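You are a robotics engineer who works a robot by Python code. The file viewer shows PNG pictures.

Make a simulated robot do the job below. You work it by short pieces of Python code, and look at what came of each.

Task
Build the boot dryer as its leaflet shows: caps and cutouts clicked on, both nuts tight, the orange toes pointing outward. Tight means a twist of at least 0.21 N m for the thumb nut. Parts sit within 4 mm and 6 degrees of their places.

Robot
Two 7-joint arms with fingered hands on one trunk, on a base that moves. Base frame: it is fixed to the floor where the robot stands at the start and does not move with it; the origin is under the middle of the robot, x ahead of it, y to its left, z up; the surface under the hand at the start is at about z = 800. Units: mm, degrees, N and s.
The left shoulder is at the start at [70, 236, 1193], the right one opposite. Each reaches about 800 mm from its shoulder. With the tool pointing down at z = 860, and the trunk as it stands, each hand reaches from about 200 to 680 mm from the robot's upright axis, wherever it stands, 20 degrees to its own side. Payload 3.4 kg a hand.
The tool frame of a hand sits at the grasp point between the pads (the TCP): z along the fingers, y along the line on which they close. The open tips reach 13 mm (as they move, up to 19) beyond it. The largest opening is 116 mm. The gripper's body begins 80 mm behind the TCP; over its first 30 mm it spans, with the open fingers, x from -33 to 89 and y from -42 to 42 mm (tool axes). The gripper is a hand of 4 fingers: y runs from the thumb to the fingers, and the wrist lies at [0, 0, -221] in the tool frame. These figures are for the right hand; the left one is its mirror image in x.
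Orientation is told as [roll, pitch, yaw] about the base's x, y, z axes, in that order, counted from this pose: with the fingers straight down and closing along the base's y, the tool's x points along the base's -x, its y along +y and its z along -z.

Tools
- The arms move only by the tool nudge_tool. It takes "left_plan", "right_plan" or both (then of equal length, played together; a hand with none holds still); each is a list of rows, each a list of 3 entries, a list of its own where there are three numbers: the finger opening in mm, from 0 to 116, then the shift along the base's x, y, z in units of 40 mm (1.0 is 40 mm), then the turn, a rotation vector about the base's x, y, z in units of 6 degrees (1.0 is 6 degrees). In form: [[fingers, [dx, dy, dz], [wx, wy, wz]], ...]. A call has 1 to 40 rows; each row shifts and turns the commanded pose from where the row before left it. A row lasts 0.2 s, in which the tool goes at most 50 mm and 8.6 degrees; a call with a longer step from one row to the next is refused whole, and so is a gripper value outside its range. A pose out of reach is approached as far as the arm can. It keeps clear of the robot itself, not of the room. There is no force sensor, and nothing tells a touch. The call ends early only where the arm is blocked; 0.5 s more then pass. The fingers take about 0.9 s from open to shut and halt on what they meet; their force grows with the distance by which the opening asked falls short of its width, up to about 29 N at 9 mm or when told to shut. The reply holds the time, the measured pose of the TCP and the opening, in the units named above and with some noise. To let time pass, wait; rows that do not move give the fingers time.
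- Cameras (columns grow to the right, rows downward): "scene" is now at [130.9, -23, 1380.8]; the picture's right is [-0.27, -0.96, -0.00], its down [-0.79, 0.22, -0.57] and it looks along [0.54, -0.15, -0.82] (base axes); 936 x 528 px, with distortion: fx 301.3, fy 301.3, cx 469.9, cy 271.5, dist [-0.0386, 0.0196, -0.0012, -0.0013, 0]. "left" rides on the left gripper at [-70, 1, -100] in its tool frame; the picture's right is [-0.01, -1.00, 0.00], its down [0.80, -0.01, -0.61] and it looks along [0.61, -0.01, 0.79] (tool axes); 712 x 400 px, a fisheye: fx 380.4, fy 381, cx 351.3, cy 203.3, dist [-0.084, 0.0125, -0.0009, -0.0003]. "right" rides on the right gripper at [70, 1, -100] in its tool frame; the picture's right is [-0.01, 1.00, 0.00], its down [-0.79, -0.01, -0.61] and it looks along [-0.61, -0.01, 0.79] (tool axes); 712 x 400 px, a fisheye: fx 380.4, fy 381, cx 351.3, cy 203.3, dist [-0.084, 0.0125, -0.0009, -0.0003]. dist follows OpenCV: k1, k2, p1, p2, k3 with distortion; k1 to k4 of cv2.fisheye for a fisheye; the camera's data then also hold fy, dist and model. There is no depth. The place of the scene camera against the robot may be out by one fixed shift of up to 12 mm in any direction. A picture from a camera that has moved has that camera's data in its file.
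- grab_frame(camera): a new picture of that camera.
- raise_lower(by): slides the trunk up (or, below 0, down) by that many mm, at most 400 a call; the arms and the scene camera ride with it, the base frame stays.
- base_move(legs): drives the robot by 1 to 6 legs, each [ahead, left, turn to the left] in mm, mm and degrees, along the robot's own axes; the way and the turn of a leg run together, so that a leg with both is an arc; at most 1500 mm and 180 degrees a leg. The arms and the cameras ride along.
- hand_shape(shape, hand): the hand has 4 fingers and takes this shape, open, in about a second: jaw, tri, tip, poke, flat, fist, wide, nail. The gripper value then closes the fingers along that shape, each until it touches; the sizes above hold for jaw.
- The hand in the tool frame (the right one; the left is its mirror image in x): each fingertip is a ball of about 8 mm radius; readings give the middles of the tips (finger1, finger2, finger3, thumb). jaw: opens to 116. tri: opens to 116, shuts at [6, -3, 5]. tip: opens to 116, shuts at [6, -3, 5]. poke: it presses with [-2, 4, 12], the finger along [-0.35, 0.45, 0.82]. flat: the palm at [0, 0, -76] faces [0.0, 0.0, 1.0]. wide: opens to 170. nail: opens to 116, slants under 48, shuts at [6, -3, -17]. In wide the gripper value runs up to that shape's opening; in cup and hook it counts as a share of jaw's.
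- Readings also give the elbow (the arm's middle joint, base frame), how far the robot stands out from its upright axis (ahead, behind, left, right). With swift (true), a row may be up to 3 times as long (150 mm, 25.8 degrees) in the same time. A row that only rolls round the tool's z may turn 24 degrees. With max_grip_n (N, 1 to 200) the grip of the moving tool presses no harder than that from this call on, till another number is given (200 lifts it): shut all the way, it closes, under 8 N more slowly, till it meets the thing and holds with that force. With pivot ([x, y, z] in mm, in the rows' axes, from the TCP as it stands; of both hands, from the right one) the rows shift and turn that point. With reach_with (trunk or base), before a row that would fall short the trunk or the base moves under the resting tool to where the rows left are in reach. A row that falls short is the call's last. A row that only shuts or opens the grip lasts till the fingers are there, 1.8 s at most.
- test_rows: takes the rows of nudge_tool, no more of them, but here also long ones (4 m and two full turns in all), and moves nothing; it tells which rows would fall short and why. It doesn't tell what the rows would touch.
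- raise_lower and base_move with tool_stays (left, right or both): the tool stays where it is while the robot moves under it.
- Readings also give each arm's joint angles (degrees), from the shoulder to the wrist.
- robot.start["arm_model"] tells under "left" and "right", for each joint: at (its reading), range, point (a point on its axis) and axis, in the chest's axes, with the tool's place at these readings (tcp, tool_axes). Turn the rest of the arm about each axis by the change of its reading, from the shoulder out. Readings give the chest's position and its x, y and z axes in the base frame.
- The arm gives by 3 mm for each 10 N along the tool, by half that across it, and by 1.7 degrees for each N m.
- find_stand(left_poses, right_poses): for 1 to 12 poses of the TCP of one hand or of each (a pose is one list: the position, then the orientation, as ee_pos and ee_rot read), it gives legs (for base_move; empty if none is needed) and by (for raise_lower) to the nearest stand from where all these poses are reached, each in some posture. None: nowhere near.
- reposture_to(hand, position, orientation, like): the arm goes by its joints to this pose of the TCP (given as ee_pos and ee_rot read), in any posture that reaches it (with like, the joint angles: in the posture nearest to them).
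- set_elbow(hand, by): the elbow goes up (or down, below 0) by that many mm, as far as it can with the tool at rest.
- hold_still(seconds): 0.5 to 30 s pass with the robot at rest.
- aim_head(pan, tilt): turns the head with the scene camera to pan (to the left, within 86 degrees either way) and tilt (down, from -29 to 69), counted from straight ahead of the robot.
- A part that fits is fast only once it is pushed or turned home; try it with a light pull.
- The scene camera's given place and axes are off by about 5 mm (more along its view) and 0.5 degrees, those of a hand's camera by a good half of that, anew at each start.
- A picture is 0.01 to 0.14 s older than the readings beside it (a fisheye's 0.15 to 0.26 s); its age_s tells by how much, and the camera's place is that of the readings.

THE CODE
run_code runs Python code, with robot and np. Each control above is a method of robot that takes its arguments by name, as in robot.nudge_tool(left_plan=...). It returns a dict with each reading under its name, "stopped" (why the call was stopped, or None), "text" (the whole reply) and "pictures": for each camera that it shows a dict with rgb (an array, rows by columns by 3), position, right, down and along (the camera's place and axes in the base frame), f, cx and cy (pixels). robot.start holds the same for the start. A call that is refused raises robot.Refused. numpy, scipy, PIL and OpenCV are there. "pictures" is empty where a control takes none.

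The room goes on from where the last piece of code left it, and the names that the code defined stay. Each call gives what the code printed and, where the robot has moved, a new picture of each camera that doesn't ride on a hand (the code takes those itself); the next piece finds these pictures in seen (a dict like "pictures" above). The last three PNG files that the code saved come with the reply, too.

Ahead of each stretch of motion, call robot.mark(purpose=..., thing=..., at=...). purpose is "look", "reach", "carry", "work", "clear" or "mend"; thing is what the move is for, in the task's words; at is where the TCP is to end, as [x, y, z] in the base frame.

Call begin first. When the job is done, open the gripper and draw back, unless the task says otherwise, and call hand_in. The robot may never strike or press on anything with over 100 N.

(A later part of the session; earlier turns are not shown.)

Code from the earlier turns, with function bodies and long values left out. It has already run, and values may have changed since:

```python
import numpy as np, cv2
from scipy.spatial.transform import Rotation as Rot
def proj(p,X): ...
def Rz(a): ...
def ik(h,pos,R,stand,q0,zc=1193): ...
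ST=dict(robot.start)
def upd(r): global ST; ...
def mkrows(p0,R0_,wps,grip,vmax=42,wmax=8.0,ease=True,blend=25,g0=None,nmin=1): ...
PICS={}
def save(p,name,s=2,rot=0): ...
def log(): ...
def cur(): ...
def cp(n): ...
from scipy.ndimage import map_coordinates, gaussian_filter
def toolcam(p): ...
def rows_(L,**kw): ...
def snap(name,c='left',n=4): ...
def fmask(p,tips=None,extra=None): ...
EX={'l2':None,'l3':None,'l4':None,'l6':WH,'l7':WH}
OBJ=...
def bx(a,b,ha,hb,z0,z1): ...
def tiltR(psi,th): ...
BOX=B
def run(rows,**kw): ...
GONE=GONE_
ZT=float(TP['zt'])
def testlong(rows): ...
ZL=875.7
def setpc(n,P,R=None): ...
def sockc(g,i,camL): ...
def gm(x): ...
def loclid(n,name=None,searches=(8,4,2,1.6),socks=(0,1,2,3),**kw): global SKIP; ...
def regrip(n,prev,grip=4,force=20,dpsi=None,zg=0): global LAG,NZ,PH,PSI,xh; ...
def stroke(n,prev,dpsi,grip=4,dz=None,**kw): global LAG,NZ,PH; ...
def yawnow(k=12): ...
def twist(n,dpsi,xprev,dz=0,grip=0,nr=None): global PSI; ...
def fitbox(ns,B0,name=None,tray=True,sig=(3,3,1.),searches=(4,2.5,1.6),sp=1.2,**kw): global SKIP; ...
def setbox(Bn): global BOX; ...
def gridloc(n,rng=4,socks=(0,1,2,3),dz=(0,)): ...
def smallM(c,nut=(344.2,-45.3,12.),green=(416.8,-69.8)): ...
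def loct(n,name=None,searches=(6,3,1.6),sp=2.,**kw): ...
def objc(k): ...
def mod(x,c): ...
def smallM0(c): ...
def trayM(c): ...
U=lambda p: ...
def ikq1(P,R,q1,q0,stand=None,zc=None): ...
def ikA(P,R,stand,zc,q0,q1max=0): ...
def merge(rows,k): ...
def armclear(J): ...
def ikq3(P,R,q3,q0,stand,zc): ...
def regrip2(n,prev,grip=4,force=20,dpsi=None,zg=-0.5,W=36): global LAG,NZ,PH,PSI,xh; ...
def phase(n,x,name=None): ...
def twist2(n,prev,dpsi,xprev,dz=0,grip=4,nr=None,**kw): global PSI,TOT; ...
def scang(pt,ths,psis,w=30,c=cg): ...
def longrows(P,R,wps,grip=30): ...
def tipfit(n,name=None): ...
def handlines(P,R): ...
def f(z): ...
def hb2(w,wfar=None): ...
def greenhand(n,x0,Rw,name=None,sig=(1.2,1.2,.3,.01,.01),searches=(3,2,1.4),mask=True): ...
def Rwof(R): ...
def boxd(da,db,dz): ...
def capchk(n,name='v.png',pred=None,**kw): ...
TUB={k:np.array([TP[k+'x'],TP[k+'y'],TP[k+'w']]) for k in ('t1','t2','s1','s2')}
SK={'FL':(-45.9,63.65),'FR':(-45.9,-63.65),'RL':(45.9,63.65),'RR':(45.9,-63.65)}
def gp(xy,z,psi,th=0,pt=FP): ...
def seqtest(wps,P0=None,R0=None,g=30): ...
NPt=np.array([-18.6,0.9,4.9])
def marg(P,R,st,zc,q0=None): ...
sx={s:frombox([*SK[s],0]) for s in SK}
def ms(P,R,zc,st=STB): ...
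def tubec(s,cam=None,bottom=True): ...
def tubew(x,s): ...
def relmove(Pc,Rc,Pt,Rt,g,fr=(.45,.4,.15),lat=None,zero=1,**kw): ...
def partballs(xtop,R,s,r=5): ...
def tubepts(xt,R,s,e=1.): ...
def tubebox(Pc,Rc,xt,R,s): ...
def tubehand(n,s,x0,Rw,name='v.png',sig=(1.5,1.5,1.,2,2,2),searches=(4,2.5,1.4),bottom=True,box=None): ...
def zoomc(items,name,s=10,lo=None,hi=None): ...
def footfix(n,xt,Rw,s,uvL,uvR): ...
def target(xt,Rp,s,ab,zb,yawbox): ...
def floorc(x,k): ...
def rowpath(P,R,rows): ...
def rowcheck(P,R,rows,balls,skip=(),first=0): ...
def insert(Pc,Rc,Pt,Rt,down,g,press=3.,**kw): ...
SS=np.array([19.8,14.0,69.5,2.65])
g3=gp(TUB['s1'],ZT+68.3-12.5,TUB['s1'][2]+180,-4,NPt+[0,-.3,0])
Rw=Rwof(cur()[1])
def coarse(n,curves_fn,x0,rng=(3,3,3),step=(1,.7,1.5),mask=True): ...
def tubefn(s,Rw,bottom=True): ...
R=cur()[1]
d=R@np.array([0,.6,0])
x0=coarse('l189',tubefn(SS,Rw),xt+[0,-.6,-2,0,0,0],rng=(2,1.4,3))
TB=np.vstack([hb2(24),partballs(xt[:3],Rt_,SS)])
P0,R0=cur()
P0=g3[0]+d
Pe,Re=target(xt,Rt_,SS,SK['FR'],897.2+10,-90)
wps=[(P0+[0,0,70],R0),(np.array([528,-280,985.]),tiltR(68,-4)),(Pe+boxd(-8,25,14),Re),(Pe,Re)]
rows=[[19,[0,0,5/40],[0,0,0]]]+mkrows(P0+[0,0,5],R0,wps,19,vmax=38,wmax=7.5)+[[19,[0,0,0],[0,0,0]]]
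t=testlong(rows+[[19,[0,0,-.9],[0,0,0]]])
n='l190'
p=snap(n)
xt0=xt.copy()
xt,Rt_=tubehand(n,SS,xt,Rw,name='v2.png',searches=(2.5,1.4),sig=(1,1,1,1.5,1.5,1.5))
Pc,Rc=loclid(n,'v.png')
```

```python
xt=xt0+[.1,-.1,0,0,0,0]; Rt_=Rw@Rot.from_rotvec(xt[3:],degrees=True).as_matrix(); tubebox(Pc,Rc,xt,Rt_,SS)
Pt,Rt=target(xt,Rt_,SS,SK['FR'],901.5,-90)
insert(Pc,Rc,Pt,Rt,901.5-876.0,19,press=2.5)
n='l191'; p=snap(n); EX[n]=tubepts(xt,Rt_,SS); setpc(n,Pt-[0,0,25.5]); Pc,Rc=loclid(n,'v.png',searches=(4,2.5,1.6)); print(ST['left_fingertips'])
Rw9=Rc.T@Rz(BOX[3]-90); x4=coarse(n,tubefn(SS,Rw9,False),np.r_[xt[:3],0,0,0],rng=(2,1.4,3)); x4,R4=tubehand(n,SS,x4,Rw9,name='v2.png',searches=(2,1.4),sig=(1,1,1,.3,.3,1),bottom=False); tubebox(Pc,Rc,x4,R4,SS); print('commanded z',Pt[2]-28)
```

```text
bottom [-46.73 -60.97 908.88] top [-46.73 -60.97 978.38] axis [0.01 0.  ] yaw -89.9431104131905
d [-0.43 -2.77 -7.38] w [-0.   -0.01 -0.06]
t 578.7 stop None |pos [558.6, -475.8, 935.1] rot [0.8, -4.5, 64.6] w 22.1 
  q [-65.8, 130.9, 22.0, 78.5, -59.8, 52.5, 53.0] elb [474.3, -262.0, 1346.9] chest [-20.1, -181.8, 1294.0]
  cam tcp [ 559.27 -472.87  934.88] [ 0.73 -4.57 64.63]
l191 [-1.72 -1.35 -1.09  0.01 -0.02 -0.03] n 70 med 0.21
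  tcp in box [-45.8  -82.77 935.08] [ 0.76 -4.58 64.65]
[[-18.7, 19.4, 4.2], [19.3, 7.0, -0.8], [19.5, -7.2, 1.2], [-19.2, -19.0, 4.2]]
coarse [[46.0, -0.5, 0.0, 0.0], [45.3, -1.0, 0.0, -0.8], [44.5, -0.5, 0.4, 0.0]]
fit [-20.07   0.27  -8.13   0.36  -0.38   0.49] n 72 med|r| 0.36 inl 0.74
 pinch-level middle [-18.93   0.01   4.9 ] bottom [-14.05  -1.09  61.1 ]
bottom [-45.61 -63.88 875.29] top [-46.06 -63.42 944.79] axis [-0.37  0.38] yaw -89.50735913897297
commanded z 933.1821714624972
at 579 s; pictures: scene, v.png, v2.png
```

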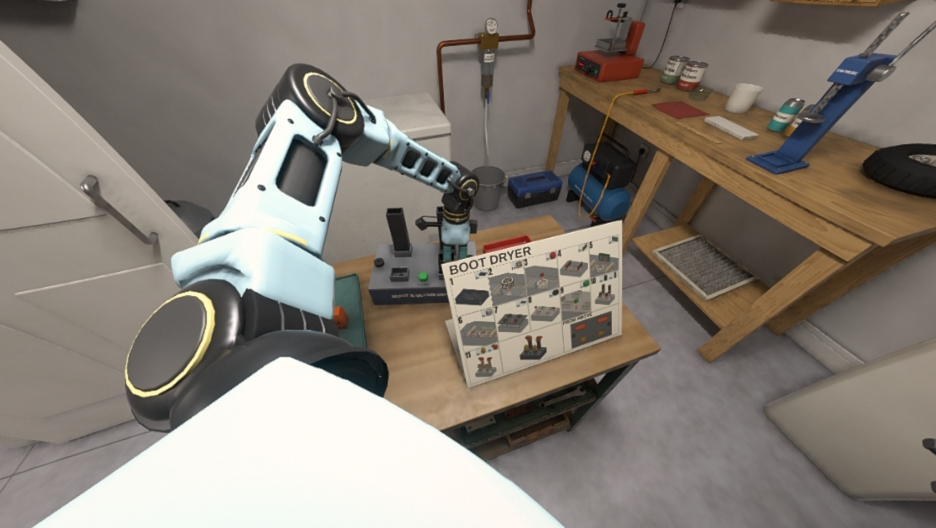

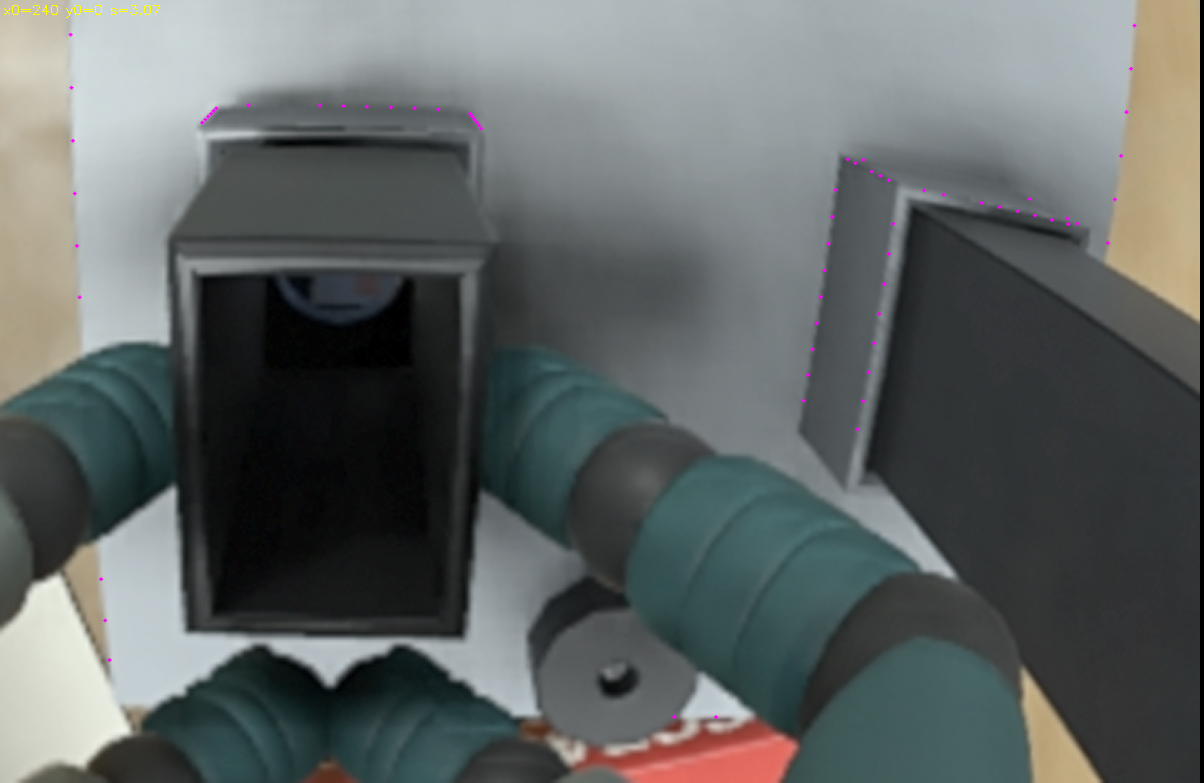

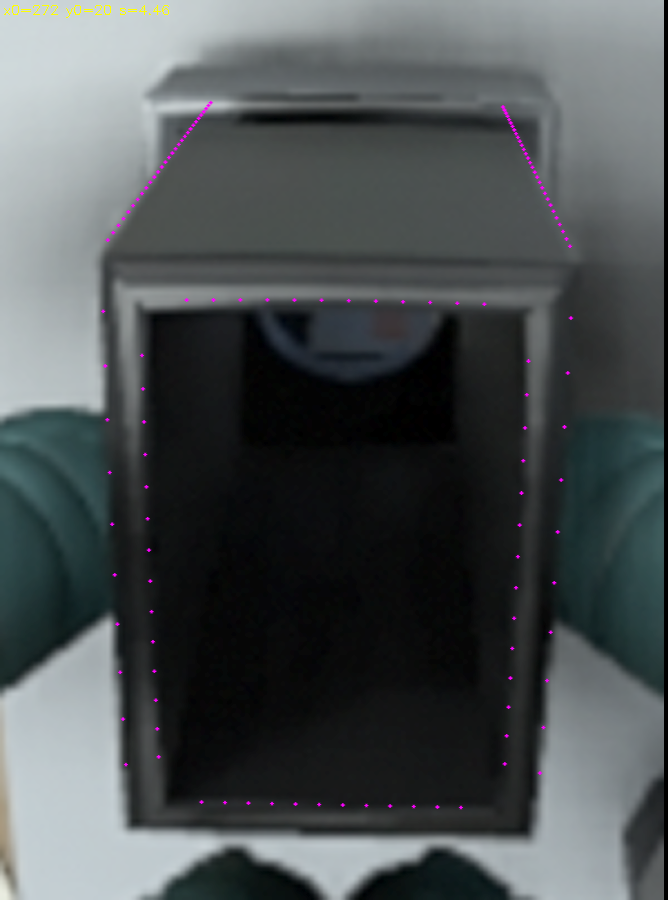

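```python
robot.mark(purpose='clear',thing='short tube',at=[559,-474,975])
rows_([(44,[0,0,1.2],[0,0,0],1),(44,[0,0,0],[0,0,0],2)],max_grip_n=200); print(ST['left_fingertips'])
OBJ['TFR']=[bx(-45.9,-63.65,14.3,20.2,875,946)]
P0,R0=cur()
g4=gp(TUB['s2'],ZT+67-12.5,159.45,10,NPt); f4=gp(sx['FL'],ZL+57.5,154.35,10,NPt)
wps=[(P0+[0,0,42],R0),(np.array([590,-270,985.]),tiltR(88,0)),(np.array([690,-60,950.]),tiltR(138,7)),(g4[0]+[-8,-14,52],tiltR(157,10)),(g4[0]+[0,0,34],g4[1])]
rows=[[44,[0,0,14/40],[0,0,0]]]+mkrows(P0+[0,0,14],R0,wps,44,vmax=45,wmax=8.3,blend=16)+[[44,[0,0,0],[0,0,0]]]
for r_ in rows[6:]: r_[0]=51.
c=rowcheck(Pc,Rc,rows,hb2(48)); print(c); t=testlong(rows+[[51,[0,0,-36/40],[0,0,0]]]); print(len(rows),t)
```

```text
t 579.9 stop None |pos [558.7, -475.4, 934.1] rot [0.9, -4.5, 64.6] w 44.4 
  q [-65.7, 130.9, 21.9, 78.8, -59.9, 52.4, 53.2] elb [474.3, -262.0, 1346.9] chest [-19.3, -182.7, 1293.5]
  cam tcp [ 558.41 -474.32  934.48] [ 0.89 -4.39 64.58]
[[-19.1, 30.0, 4.0], [19.1, 27.9, 3.6], [19.3, -27.9, 4.5], [-19.3, -30.5, 3.1]]
[('TFR', 9.6), ('TFR', 10.1), ('TFR', 17.3), ('TFR', 19.3), ('TFR', 38.3), ('TRL', 56.7), ('TRL', 68.8), ('sFL', 82.5), ('box', 92.1), ('o2', 88.1), ('o2', 82.2), ('y2', 62.1), ('y2', 53.2), ('y2', 45.7), ('y2', 32.3), ('s2', 24.7), ('s2', 13.0), ('s2', 13.0)]
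18 every row is in reach
left fingertips at the last pose, as now bent (base frame): [[729.0, 29.0, 859.0], [765.0, 18.0, 866.0], [785.0, 71.0, 865.0], [750.0, 85.0, 860.0]]
at 580 s; pictures: scene
```

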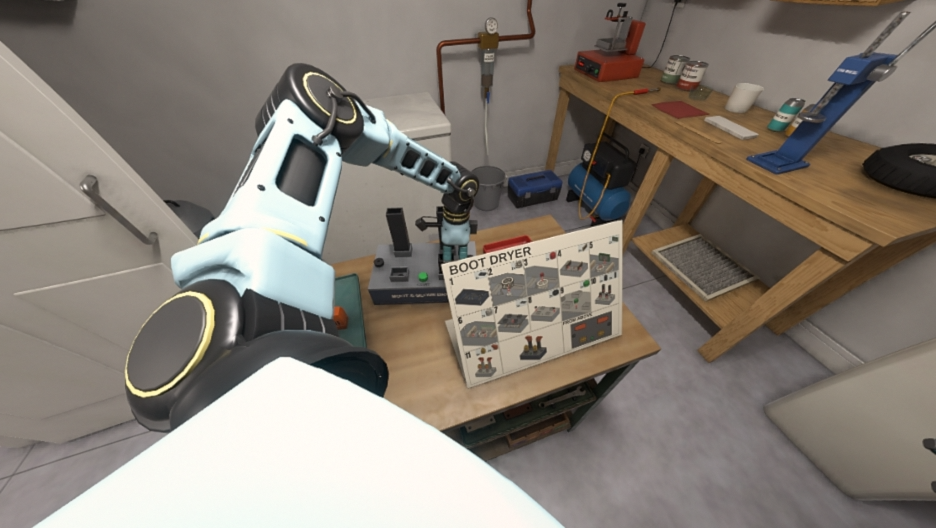

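```python
robot.mark(purpose='reach',thing='short tube',at=[float(v) for v in g4[0].round()])
run(rows); n='l192'; p=snap(n); save(p,'v3.png')
Pc,Rc=loct(n,'v2.png'); q=cp(n); m=fmask(PICS[n])
S2=np.array([14.0,19.8,69.5,2.65]); Rw=Rc.T@Rz(TUB['s2'][2]-90)
x0=np.r_[(np.r_[TUB['s2'][:2],ZT+67.5]-Pc)@Rc,0,0,0]; print(x0)
x0=coarse(n,tubefn(S2,Rw),x0); xt,Rt_=tubehand(n,S2,x0,Rw,searches=(2,1.4),sig=(1,1,1,.2,.2,1.5))
print('top',Pc+Rc@xt[:3],'yaw',np.degrees(np.arctan2(*(Rc@Rt_)[1::-1,0])))
```

```text
t 585.1 stop None |pos [756.7, 51.0, 903.0] rot [-0.2, 9.8, 159.3] w 50.9 
  q [37.0, 88.1, -145.5, 32.1, 31.5, 52.3, 33.3] elb [482.4, -65.3, 1261.0] chest [-18.7, -179.6, 1294.5]
  rows 18 cam tcp [756.71  51.33 903.71] [ -0.09   9.91 159.44]
l192 [-1.61 -0.96 -2.16  0.02 -0.02  0.02] n 68 med 0.43
  tcp [754.02  50.56 904.45] [ -0.09   9.9  159.42] reported [756.71  51.33 903.71]
[-21.17  -0.64  26.83   0.     0.     0.  ]
coarse [[63.4, 2.0, 0.2, -2.2], [63.2, 2.0, 0.2, -1.5], [63.1, 2.0, -0.2, -2.2]]
fit [-19.14  -0.53  24.28   0.03  -0.36   0.48] n 105 med|r| 0.15 inl 0.94
 pinch-level middle [-15.89  -0.55   4.9 ] bottom [-30.65  -0.46  92.82]
top [740.47  56.26 877.24] yaw -20.077582057639468
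at 585 s; pictures: scene, v3.png, v2.png, v.png
```

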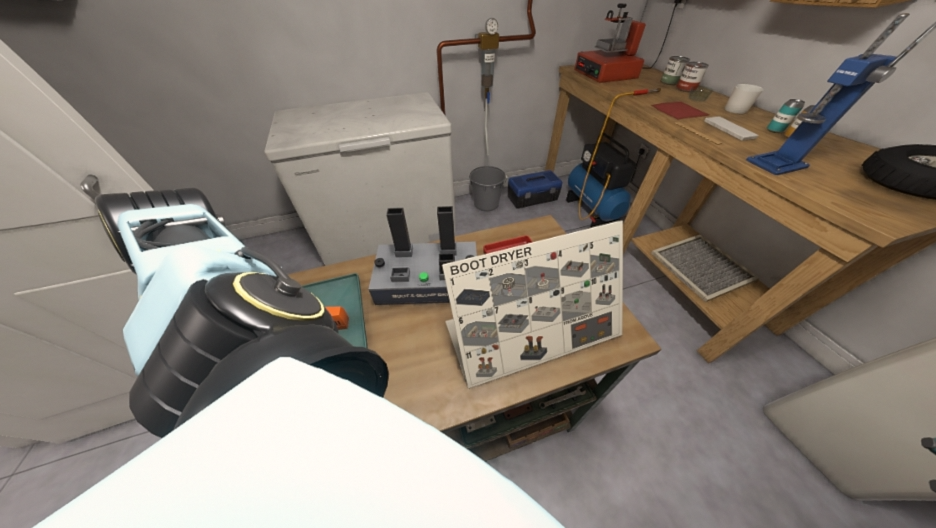

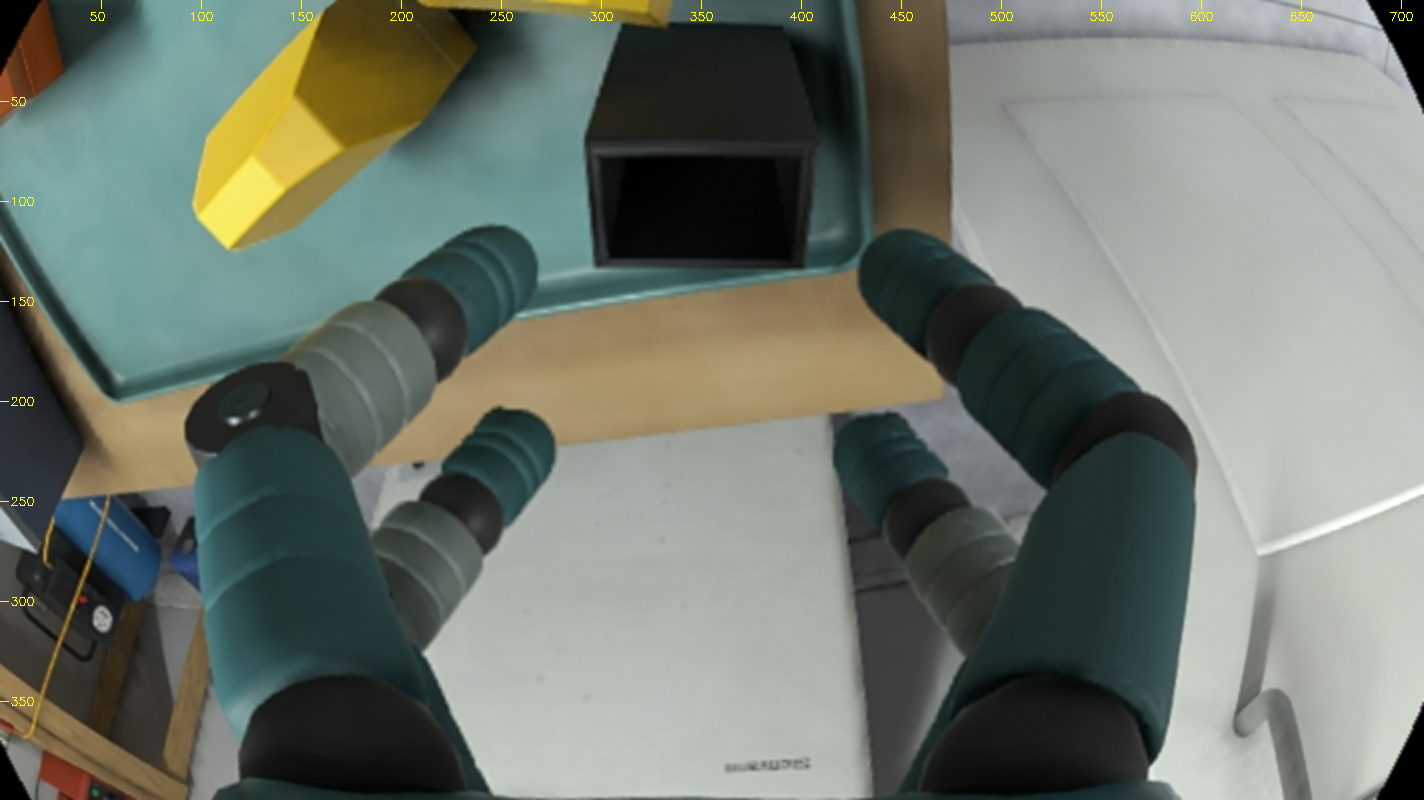

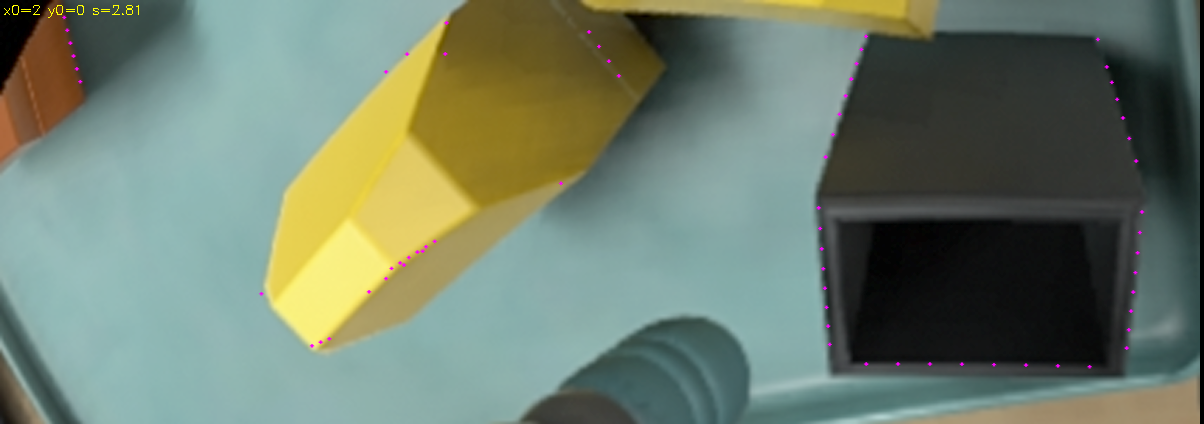

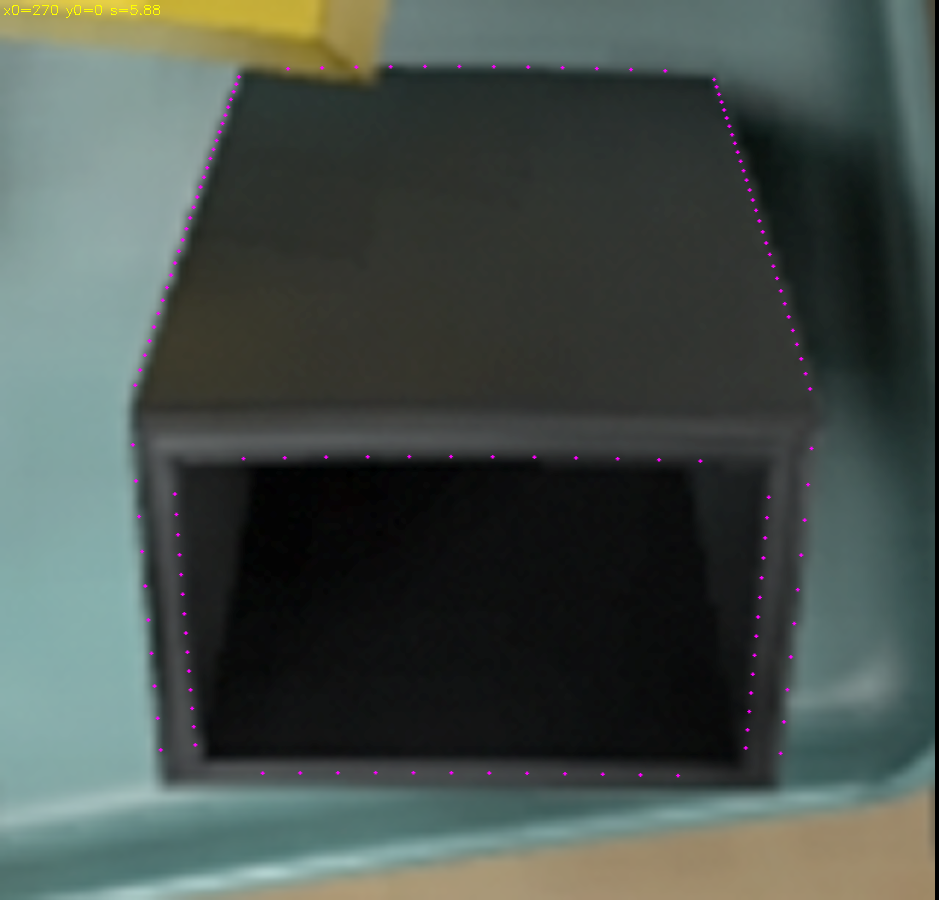

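```python
top=Pc+Rc@xt[:3]; g4=gp(top,top[2]-12.3,159.9,10,NPt+[0,-.5,0]); off=cur()[0]-Pc; print(off,g4[0]-Pc)
P0,R0=cur()
f4=gp(sx['FL'],ZL+57.5,154.35,10,NPt)
wps=[(g4[0]+off,g4[1]),(g4[0]+off+[0,0,60],g4[1]),(np.array([715,-20,975.]),tiltR(158,10)),(np.array([640,-260,985.]),tiltR(156,10)),(f4[0]+[0,0,32],f4[1]),f4,(f4[0]+[0,0,45],f4[1])]
print(seqtest(wps))
for nm,g in (('y2',gp([697.9,-28.1],900,94.7,0,np.array([0,0,5]))),('y1',gp([684.8,48.2],900,59.5,0,np.array([0,0,5])))):
    print(nm,seqtest(wps+[g,(g[0]-[0,0,55],g[1]),(g[0]+[0,0,90],g[1]),gp(sx['FR'],1010,64.35,0,np.array([0,0,5])),gp(sx['FR'],965,64.35,0,np.array([0,0,5]))]))
```

```text
[ 2.69  0.77 -0.74] [  2.99   0.07 -31.45]
left hand would fall short: row 1 (row 1: the arm is stretched; short by 5.0 mm and 0.0 degrees; another posture of the arm reaches the last pose; with reach_with the robot looks for a place from which the rows are in reach)

y2 left hand would fall short: row 1 (row 1: the arm is stretched; short by 5.0 mm and 0.0 degrees; another posture of the arm reaches the last pose; with reach_with the robot looks for a place from which the rows are in reach)

y1 left hand would fall short: row 1 (row 1: the arm is stretched; short by 5.0 mm and 0.0 degrees; another posture of the arm reaches the last pose; with reach_with the robot looks for a place from which the rows are in reach)
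at 585 s; pictures: scene
```

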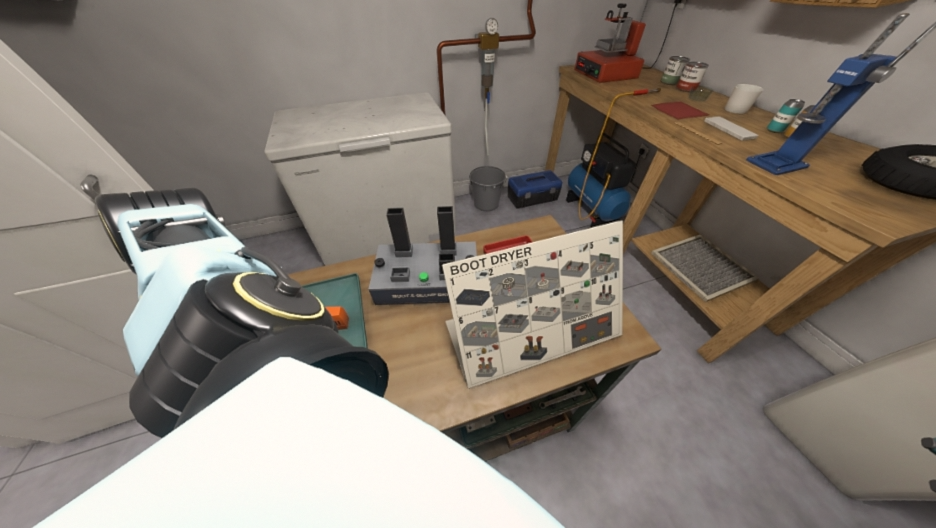

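```python
r=upd(robot.raise_lower(by=-31)); log(); print(r['stopped'],r['chest position'],cur()[0],ST['left_joint angles'])
n='l193'; p=snap(n); Rw=cur()[1].T@Rz(-20.1)
x0=coarse(n,tubefn(S2,Rw),np.r_[xt[:3]+Rw[:,2]*31,0,0,0]); xt,Rt_=tubehand(n,S2,x0,Rw,searches=(2,1.4),sig=(1,1,1,.2,.2,1.5)); print(ST['left_fingertips'])
```

```text
None [-18.5, -179.2, 1263.1] [756.64  53.34 871.65] [34.8, 88.2, -143.0, 32.2, 31.3, 52.2, 33.2]
coarse [[76.6, 0.5, 0.2, 0.8], [76.2, 0.0, 0.2, 0.0], [75.5, 0.0, 0.2, 0.8]]
fit [-13.62  -0.36  -6.04  -0.05  -0.37  -0.69] n 107 med|r| 0.22 inl 0.89
 pinch-level middle [-15.45  -0.33   4.9 ] bottom [-25.09  -0.18  62.5 ]
[[-18.9, 32.8, 4.1], [18.6, 34.2, 4.5], [18.7, -33.1, 4.3], [-18.6, -32.9, 3.6]]
at 586 s; pictures: scene, v.png
```

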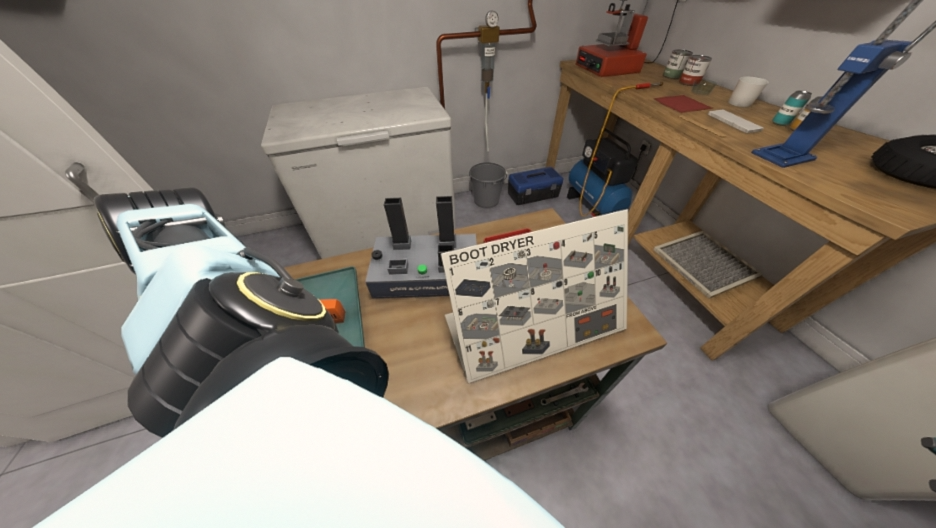

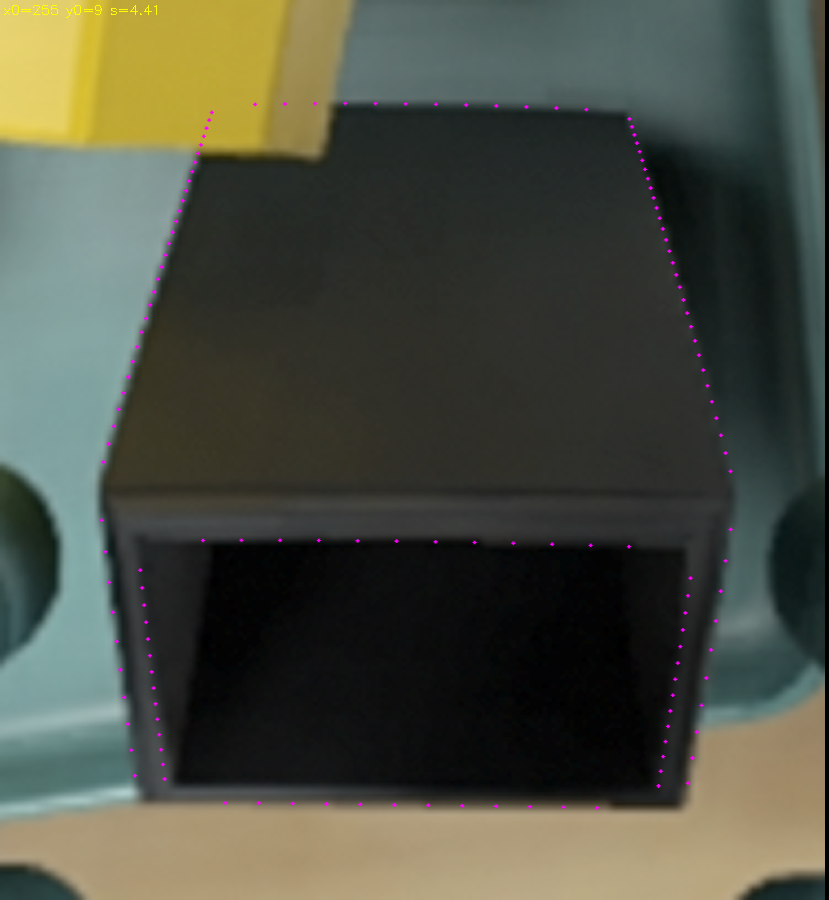

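```python
R=cur()[1]; d=R@np.array([2.8,-.7,0]); d[2]=-1
print(robot.test_rows(left_plan=[[46,list(d/40),[0,0,0]]])['text'][:200])
rows_([(46,d,[0,0,0],1),(44,[0,0,0],[0,0,0],1),(31,[0,0,0],[0,0,0],1),(31,[0,0,0],[0,0,0],3)],max_grip_n=9)
n='l194'; p=snap(n); Rw=cur()[1].T@Rz(-20.6); x0=coarse(n,tubefn(S2,Rw),np.r_[xt[:3]+[-2.8,.7,-1.5],0,0,0],rng=(2,1.4,3)); xt,Rt_=tubehand(n,S2,x0,Rw,searches=(2,1.4),sig=(1,1,1,1,1,1.5)); print(ST['left_fingertips'])
GONE.add('s2'); OBJ.pop('s2',None)
TB=np.vstack([hb2(36),partballs(xt[:3],Rt_,S2)])
P0,R0=cur(); P0=g4[0]+[0,0,-1]
Pe,Re=target(xt,Rt_,S2,SK['FL'],897.2+10,0)
wps=[(P0+[0,0,85],R0),(np.array([725,-50,975.]),tiltR(158,10)),(Pe+boxd(-6,40,16),Re),(Pe,Re)]
rows=[[31,[0,0,5/40],[0,0,0]]]+mkrows(P0+[0,0,5],R0,wps,31,vmax=40,wmax=7.5)+[[31,[0,0,0],[0,0,0]]]
print(Pe,rowcheck(P0,R0,rows,TB,skip=('floor',))); t=testlong(rows+[[31,[0,0,-.9],[0,0,0]]]); print(len(rows),t)
```

```text
every row is in reach
left fingertips at the last pose, as now bent (base frame): [[731.0, 26.0, 864.0], [766.0, 12.0, 869.0], [789.0, 74.0, 870.0], [754.0, 87.0, 864.0]]
t 588.8 stop None |pos [760.7, 50.0, 870.6] rot [-0.1, 9.8, 159.3] w 33.3 
  q [29.2, 85.1, -144.7, 28.2, 39.0, 54.8, 32.9] elb [478.3, -66.8, 1217.2] chest [-18.6, -179.1, 1263.2]
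  cam tcp [758.83  50.87 871.23] [ -0.01   9.79 159.32]
coarse [[63.8, 0.0, -0.3, -1.5], [63.4, 0.5, -0.3, -0.8], [61.8, 0.5, -0.3, -1.5]]
fit [-16.4    0.02  -9.23   0.06  -0.43  -0.26] n 80 med|r| 0.14 inl 0.92
 pinch-level middle [-18.73   0.01   4.9 ] bottom [-27.71  -0.05  59.35]
[[-19.4, 25.7, 5.3], [19.0, 17.4, 2.9], [19.6, -17.1, 4.0], [-18.2, -25.9, 3.7]]
[ 637.66 -346.1   970.27] [('rim', 10.2), ('rim', 12.5), ('y1', 13.0), ('y1', 22.8), ('y2', 21.3), ('y2', 20.4), ('y2', 25.1), ('y2', 32.2), ('y2', 57.9), ('o2', 65.2), ('box', 50.6), ('box', 43.2), ('sFL', 25.7), ('sFL', 13.7), ('sFL', 8.0), ('sFL', 8.0)]
16 every row is in reach
left fingertips at the last pose, as now bent (base frame): [[612.0, -362.0, 925.0], [650.0, -370.0, 933.0], [664.0, -340.0, 933.0], [635.0, -315.0, 926.0]]
at 589 s; pictures: scene, v.png
```

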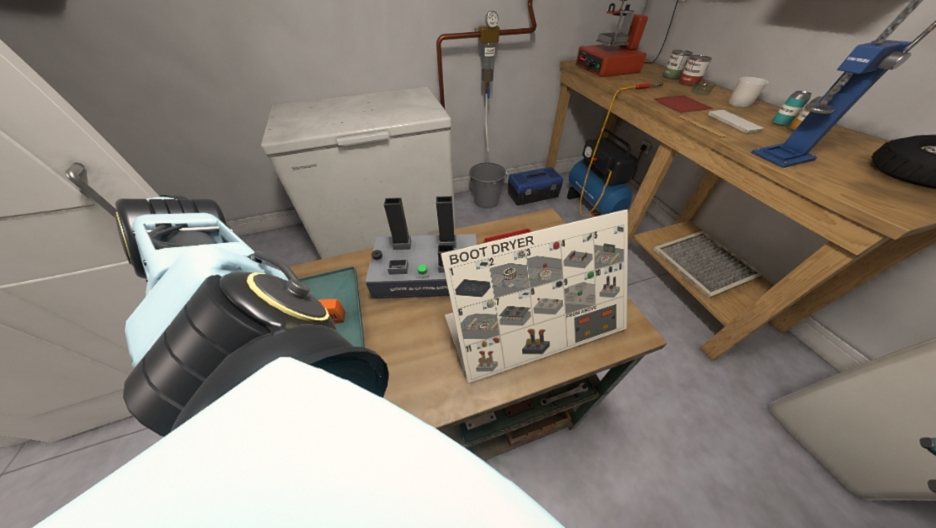

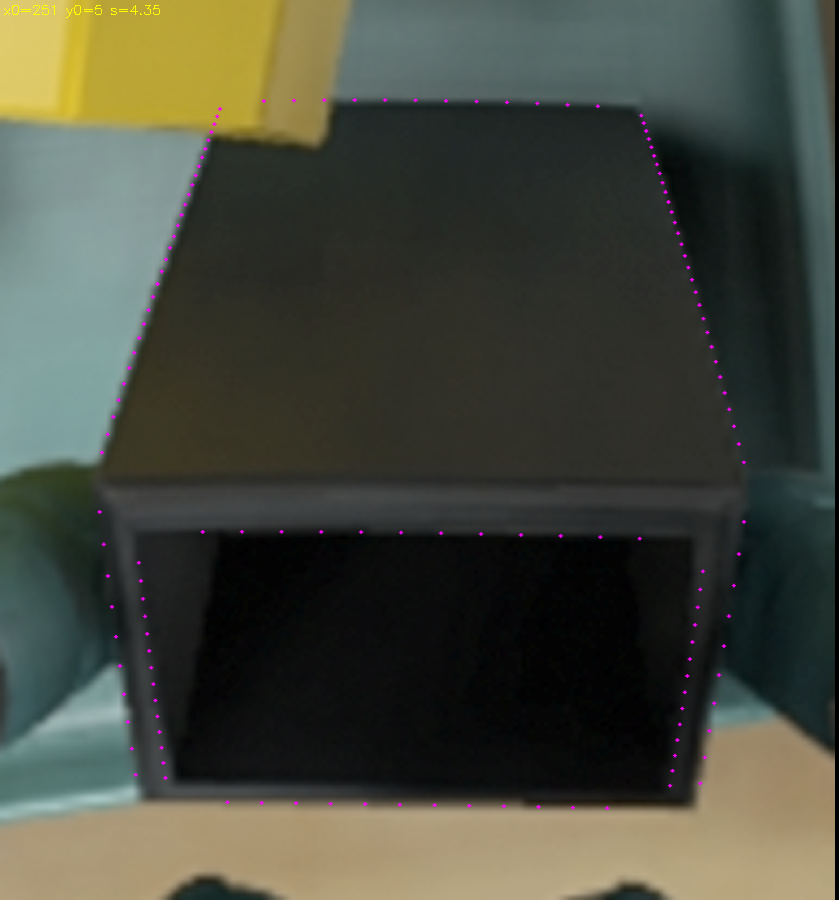

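```python
def simpath(P,R,rows,q=None):
    q=np.array(ST['left_joint angles']) if q is None else q; st=list(ST['chest position'][:2])+[ST['robot x, y, heading'][2]]; out=[]
    for Pk,Rk in rowpath(P,R,rows):
        q,e,J=ik('left',Pk,Rk,st,q,zc=ST['chest position'][2]); out.append((q,e,J))
    return out
for q,e,J in simpath(cur()[0],R0,rows)[::2]: print(q.round(),round(e,1),'elbow',J[3].round(),'wrist',J[5].round(),armclear(J))
```

```text
[  35.   89. -141.   32.   28.   52.   34.] 0.0 elbow [ 482.  -62. 1231.] wrist [ 724.   64. 1094.] [278. 320.]
[  29.  104. -114.   44.    1.   51.   43.] 0.0 elbow [ 472.  -39. 1291.] wrist [ 724.   64. 1152.] [298. 368.]
[ 18. 116. -94.  66. -11.  43.  53.] 0.0 elbow [ 459.  -42. 1352.] wrist [ 707.   13. 1184.] [304. 393.]
[  7. 124. -80.  82. -16.  36.  64.] 0.0 elbow [ 452.  -65. 1390.] wrist [ 684.  -60. 1193.] [304. 365.]
[ -4. 129. -67.  92. -18.  31.  75.] 0.0 elbow [ 450. -100. 1412.] wrist [ 664. -134. 1197.] [304. 312.]
[-15. 134. -54.  98. -19.  28.  85.] 0.0 elbow [ 448. -144. 1426.] wrist [ 643. -207. 1200.] [302. 252.]
[-25. 140. -41.  99. -17.  27.  94.] 0.0 elbow [ 442. -192. 1432.] wrist [ 622. -281. 1203.] [297. 200.]
[-35. 143. -32.  98. -15.  25. 100.] 0.0 elbow [ 440. -229. 1422.] wrist [ 607. -330. 1188.] [288. 162.]
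at 589 s; pictures: none, as the robot has not moved
```

```python
robot.mark(purpose='carry',thing='short tube',at=[638,-346,939])
run(rows); n='l195'; p=snap(n); print(ST['left_fingertips'])
xt0=xt.copy(); Rt0=Rt_.copy(); xt,Rt_=tubehand(n,S2,xt,Rw,name='v2.png',searches=(2.5,1.4),sig=(1,1,1,1.5,1.5,1.5))
EX[n]=tubepts(xt,Rt_,S2); Pc,Rc=loclid(n,'v.png'); tubebox(Pc,Rc,xt,Rt_,S2); tubebox(Pc,Rc,xt0,Rt0,S2); save(p,'v3.png')
```

```text
t 593.7 stop None |pos [638.5, -344.9, 970.8] rot [-0.1, 9.6, 154.4] w 31.9 
  q [-29.4, 138.3, -31.1, 98.8, -30.5, 26.6, 111.0] elb [445.8, -209.7, 1424.0] chest [-18.3, -180.4, 1263.2]
  rows 16 cam tcp [ 637.62 -344.48  970.44] [  0.02   9.53 154.56]
[[-19.4, 25.7, 5.3], [19.0, 17.4, 2.9], [19.6, -17.1, 4.0], [-18.4, -25.2, 3.8]]
fit [-16.54   0.08  -8.66  -0.31  -1.4   -0.15] n 96 med|r| 0.18 inl 0.95
 pinch-level middle [-18.54   0.15   4.9 ] bottom [-26.68   0.46  60.1 ]
l195 [ 1.35 -2.53 -0.83 -0.01  0.02  0.15] n 118 med 0.16
  tcp in box [-31.3   66.55 969.16] [ -0.11   9.54 154.46]
bottom [-47.66  66.18 905.47] top [-49.05  66.43 974.96] axis [-1.15  0.21] yaw 0.050399395854222005
bottom [-48.79  66.68 906.04] top [-49.    66.48 975.54] axis [-0.17 -0.16] yaw -0.056847297668157215
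at 594 s; pictures: scene, v2.png, v.png, v3.png
```

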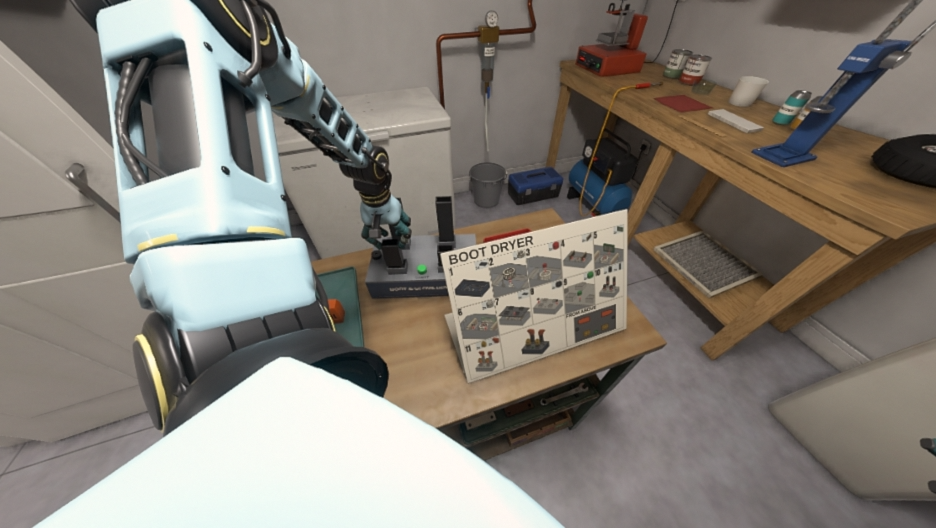

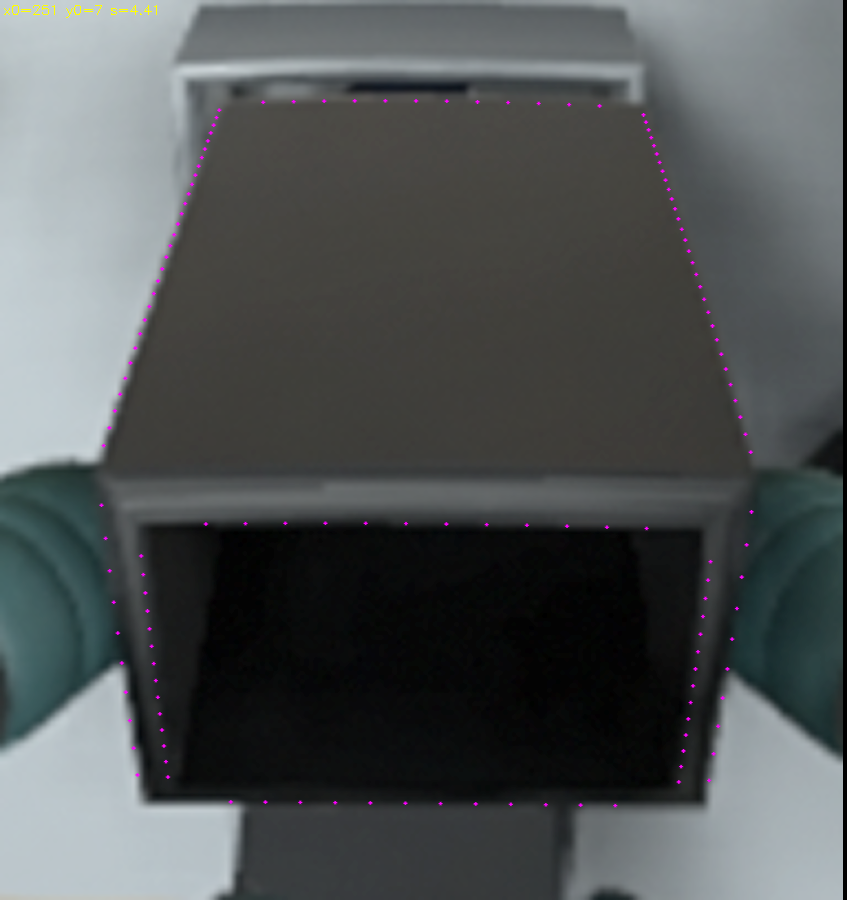

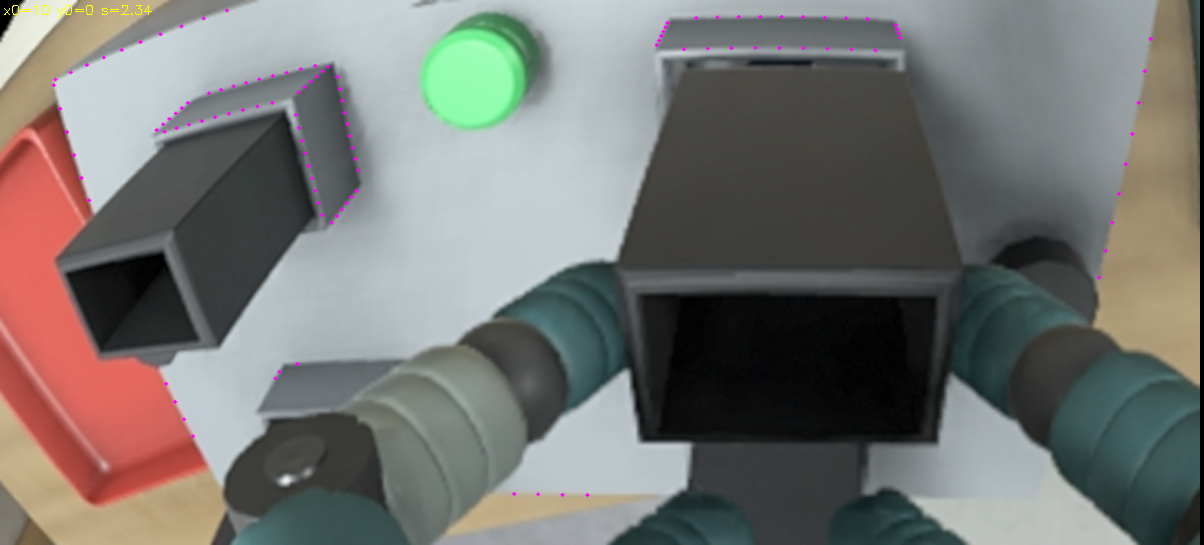

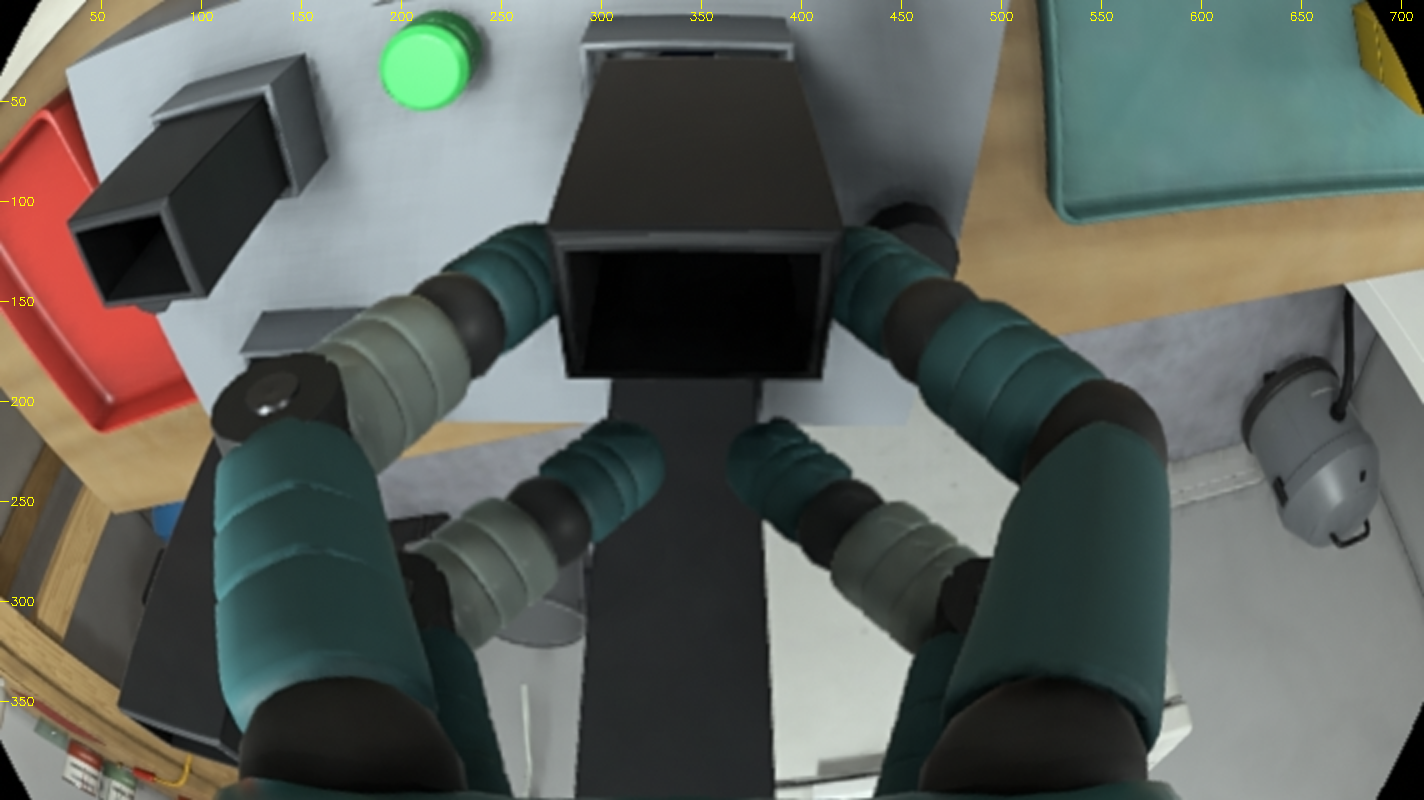

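```python
Pt,Rt=target(xt,Rt_,S2,SK['FL'],901.0,0)
insert(Pc,Rc,Pt,Rt,901.0-875.7,31,press=2.5)
n='l196'; p=snap(n); EX[n]=tubepts(xt,Rt_,S2); setpc(n,Pt-[0,0,25.5]); Pc,Rc=loclid(n,'v.png',searches=(4,2.5,1.6)); print(ST['left_fingertips'])
Rw9=Rc.T@Rz(BOX[3]); x4=coarse(n,tubefn(S2,Rw9,False),np.r_[xt[:3],0,0,0],rng=(2,1.4,3)); x4,R4=tubehand(n,S2,x4,Rw9,name='v2.png',searches=(2,1.4),sig=(1,1,1,.3,.3,1),bottom=False); tubebox(Pc,Rc,x4,R4,S2); print('commanded z',Pt[2]-27.8)
```

```text
d [ 1.53 -3.81 -4.81] w [ 0.68  0.94 -0.05]
t 596.4 stop None |pos [640.9, -349.5, 938.6] rot [-0.2, 8.5, 154.5] w 31.4 
  q [-37.2, 135.4, -26.4, 94.4, -30.5, 25.7, 111.1] elb [459.0, -222.0, 1395.7] chest [-19.1, -181.2, 1263.0]
  cam tcp [ 640.48 -348.03  937.89] [ -0.12   8.48 154.44]
l196 [-0.19 -2.11 -2.03  0.01  0.06  0.11] n 110 med 0.18
  tcp in box [-27.78  63.13 937.78] [ -0.24   8.47 154.39]
[[-19.4, 25.7, 5.3], [19.1, 12.9, 1.5], [18.6, -12.0, 1.3], [-18.4, -25.2, 3.8]]
coarse [[49.9, 0.0, 0.0, -1.5], [49.9, 1.0, -0.3, -0.8], [49.6, 0.5, -0.3, -0.8]]
fit [-16.99  -0.36 -11.26  -0.9   -2.19  -0.25] n 64 med|r| 0.25 inl 0.88
 pinch-level middle [-18.77  -0.04   4.9 ] bottom [-24.59   1.03  57.81]
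bottom [-43.59  62.33 876.97] top [-46.24  63.43 946.42] axis [-2.19  0.91] yaw -0.23737575798682545
commanded z 936.5501436467451
at 596 s; pictures: scene, v.png, v2.png
```

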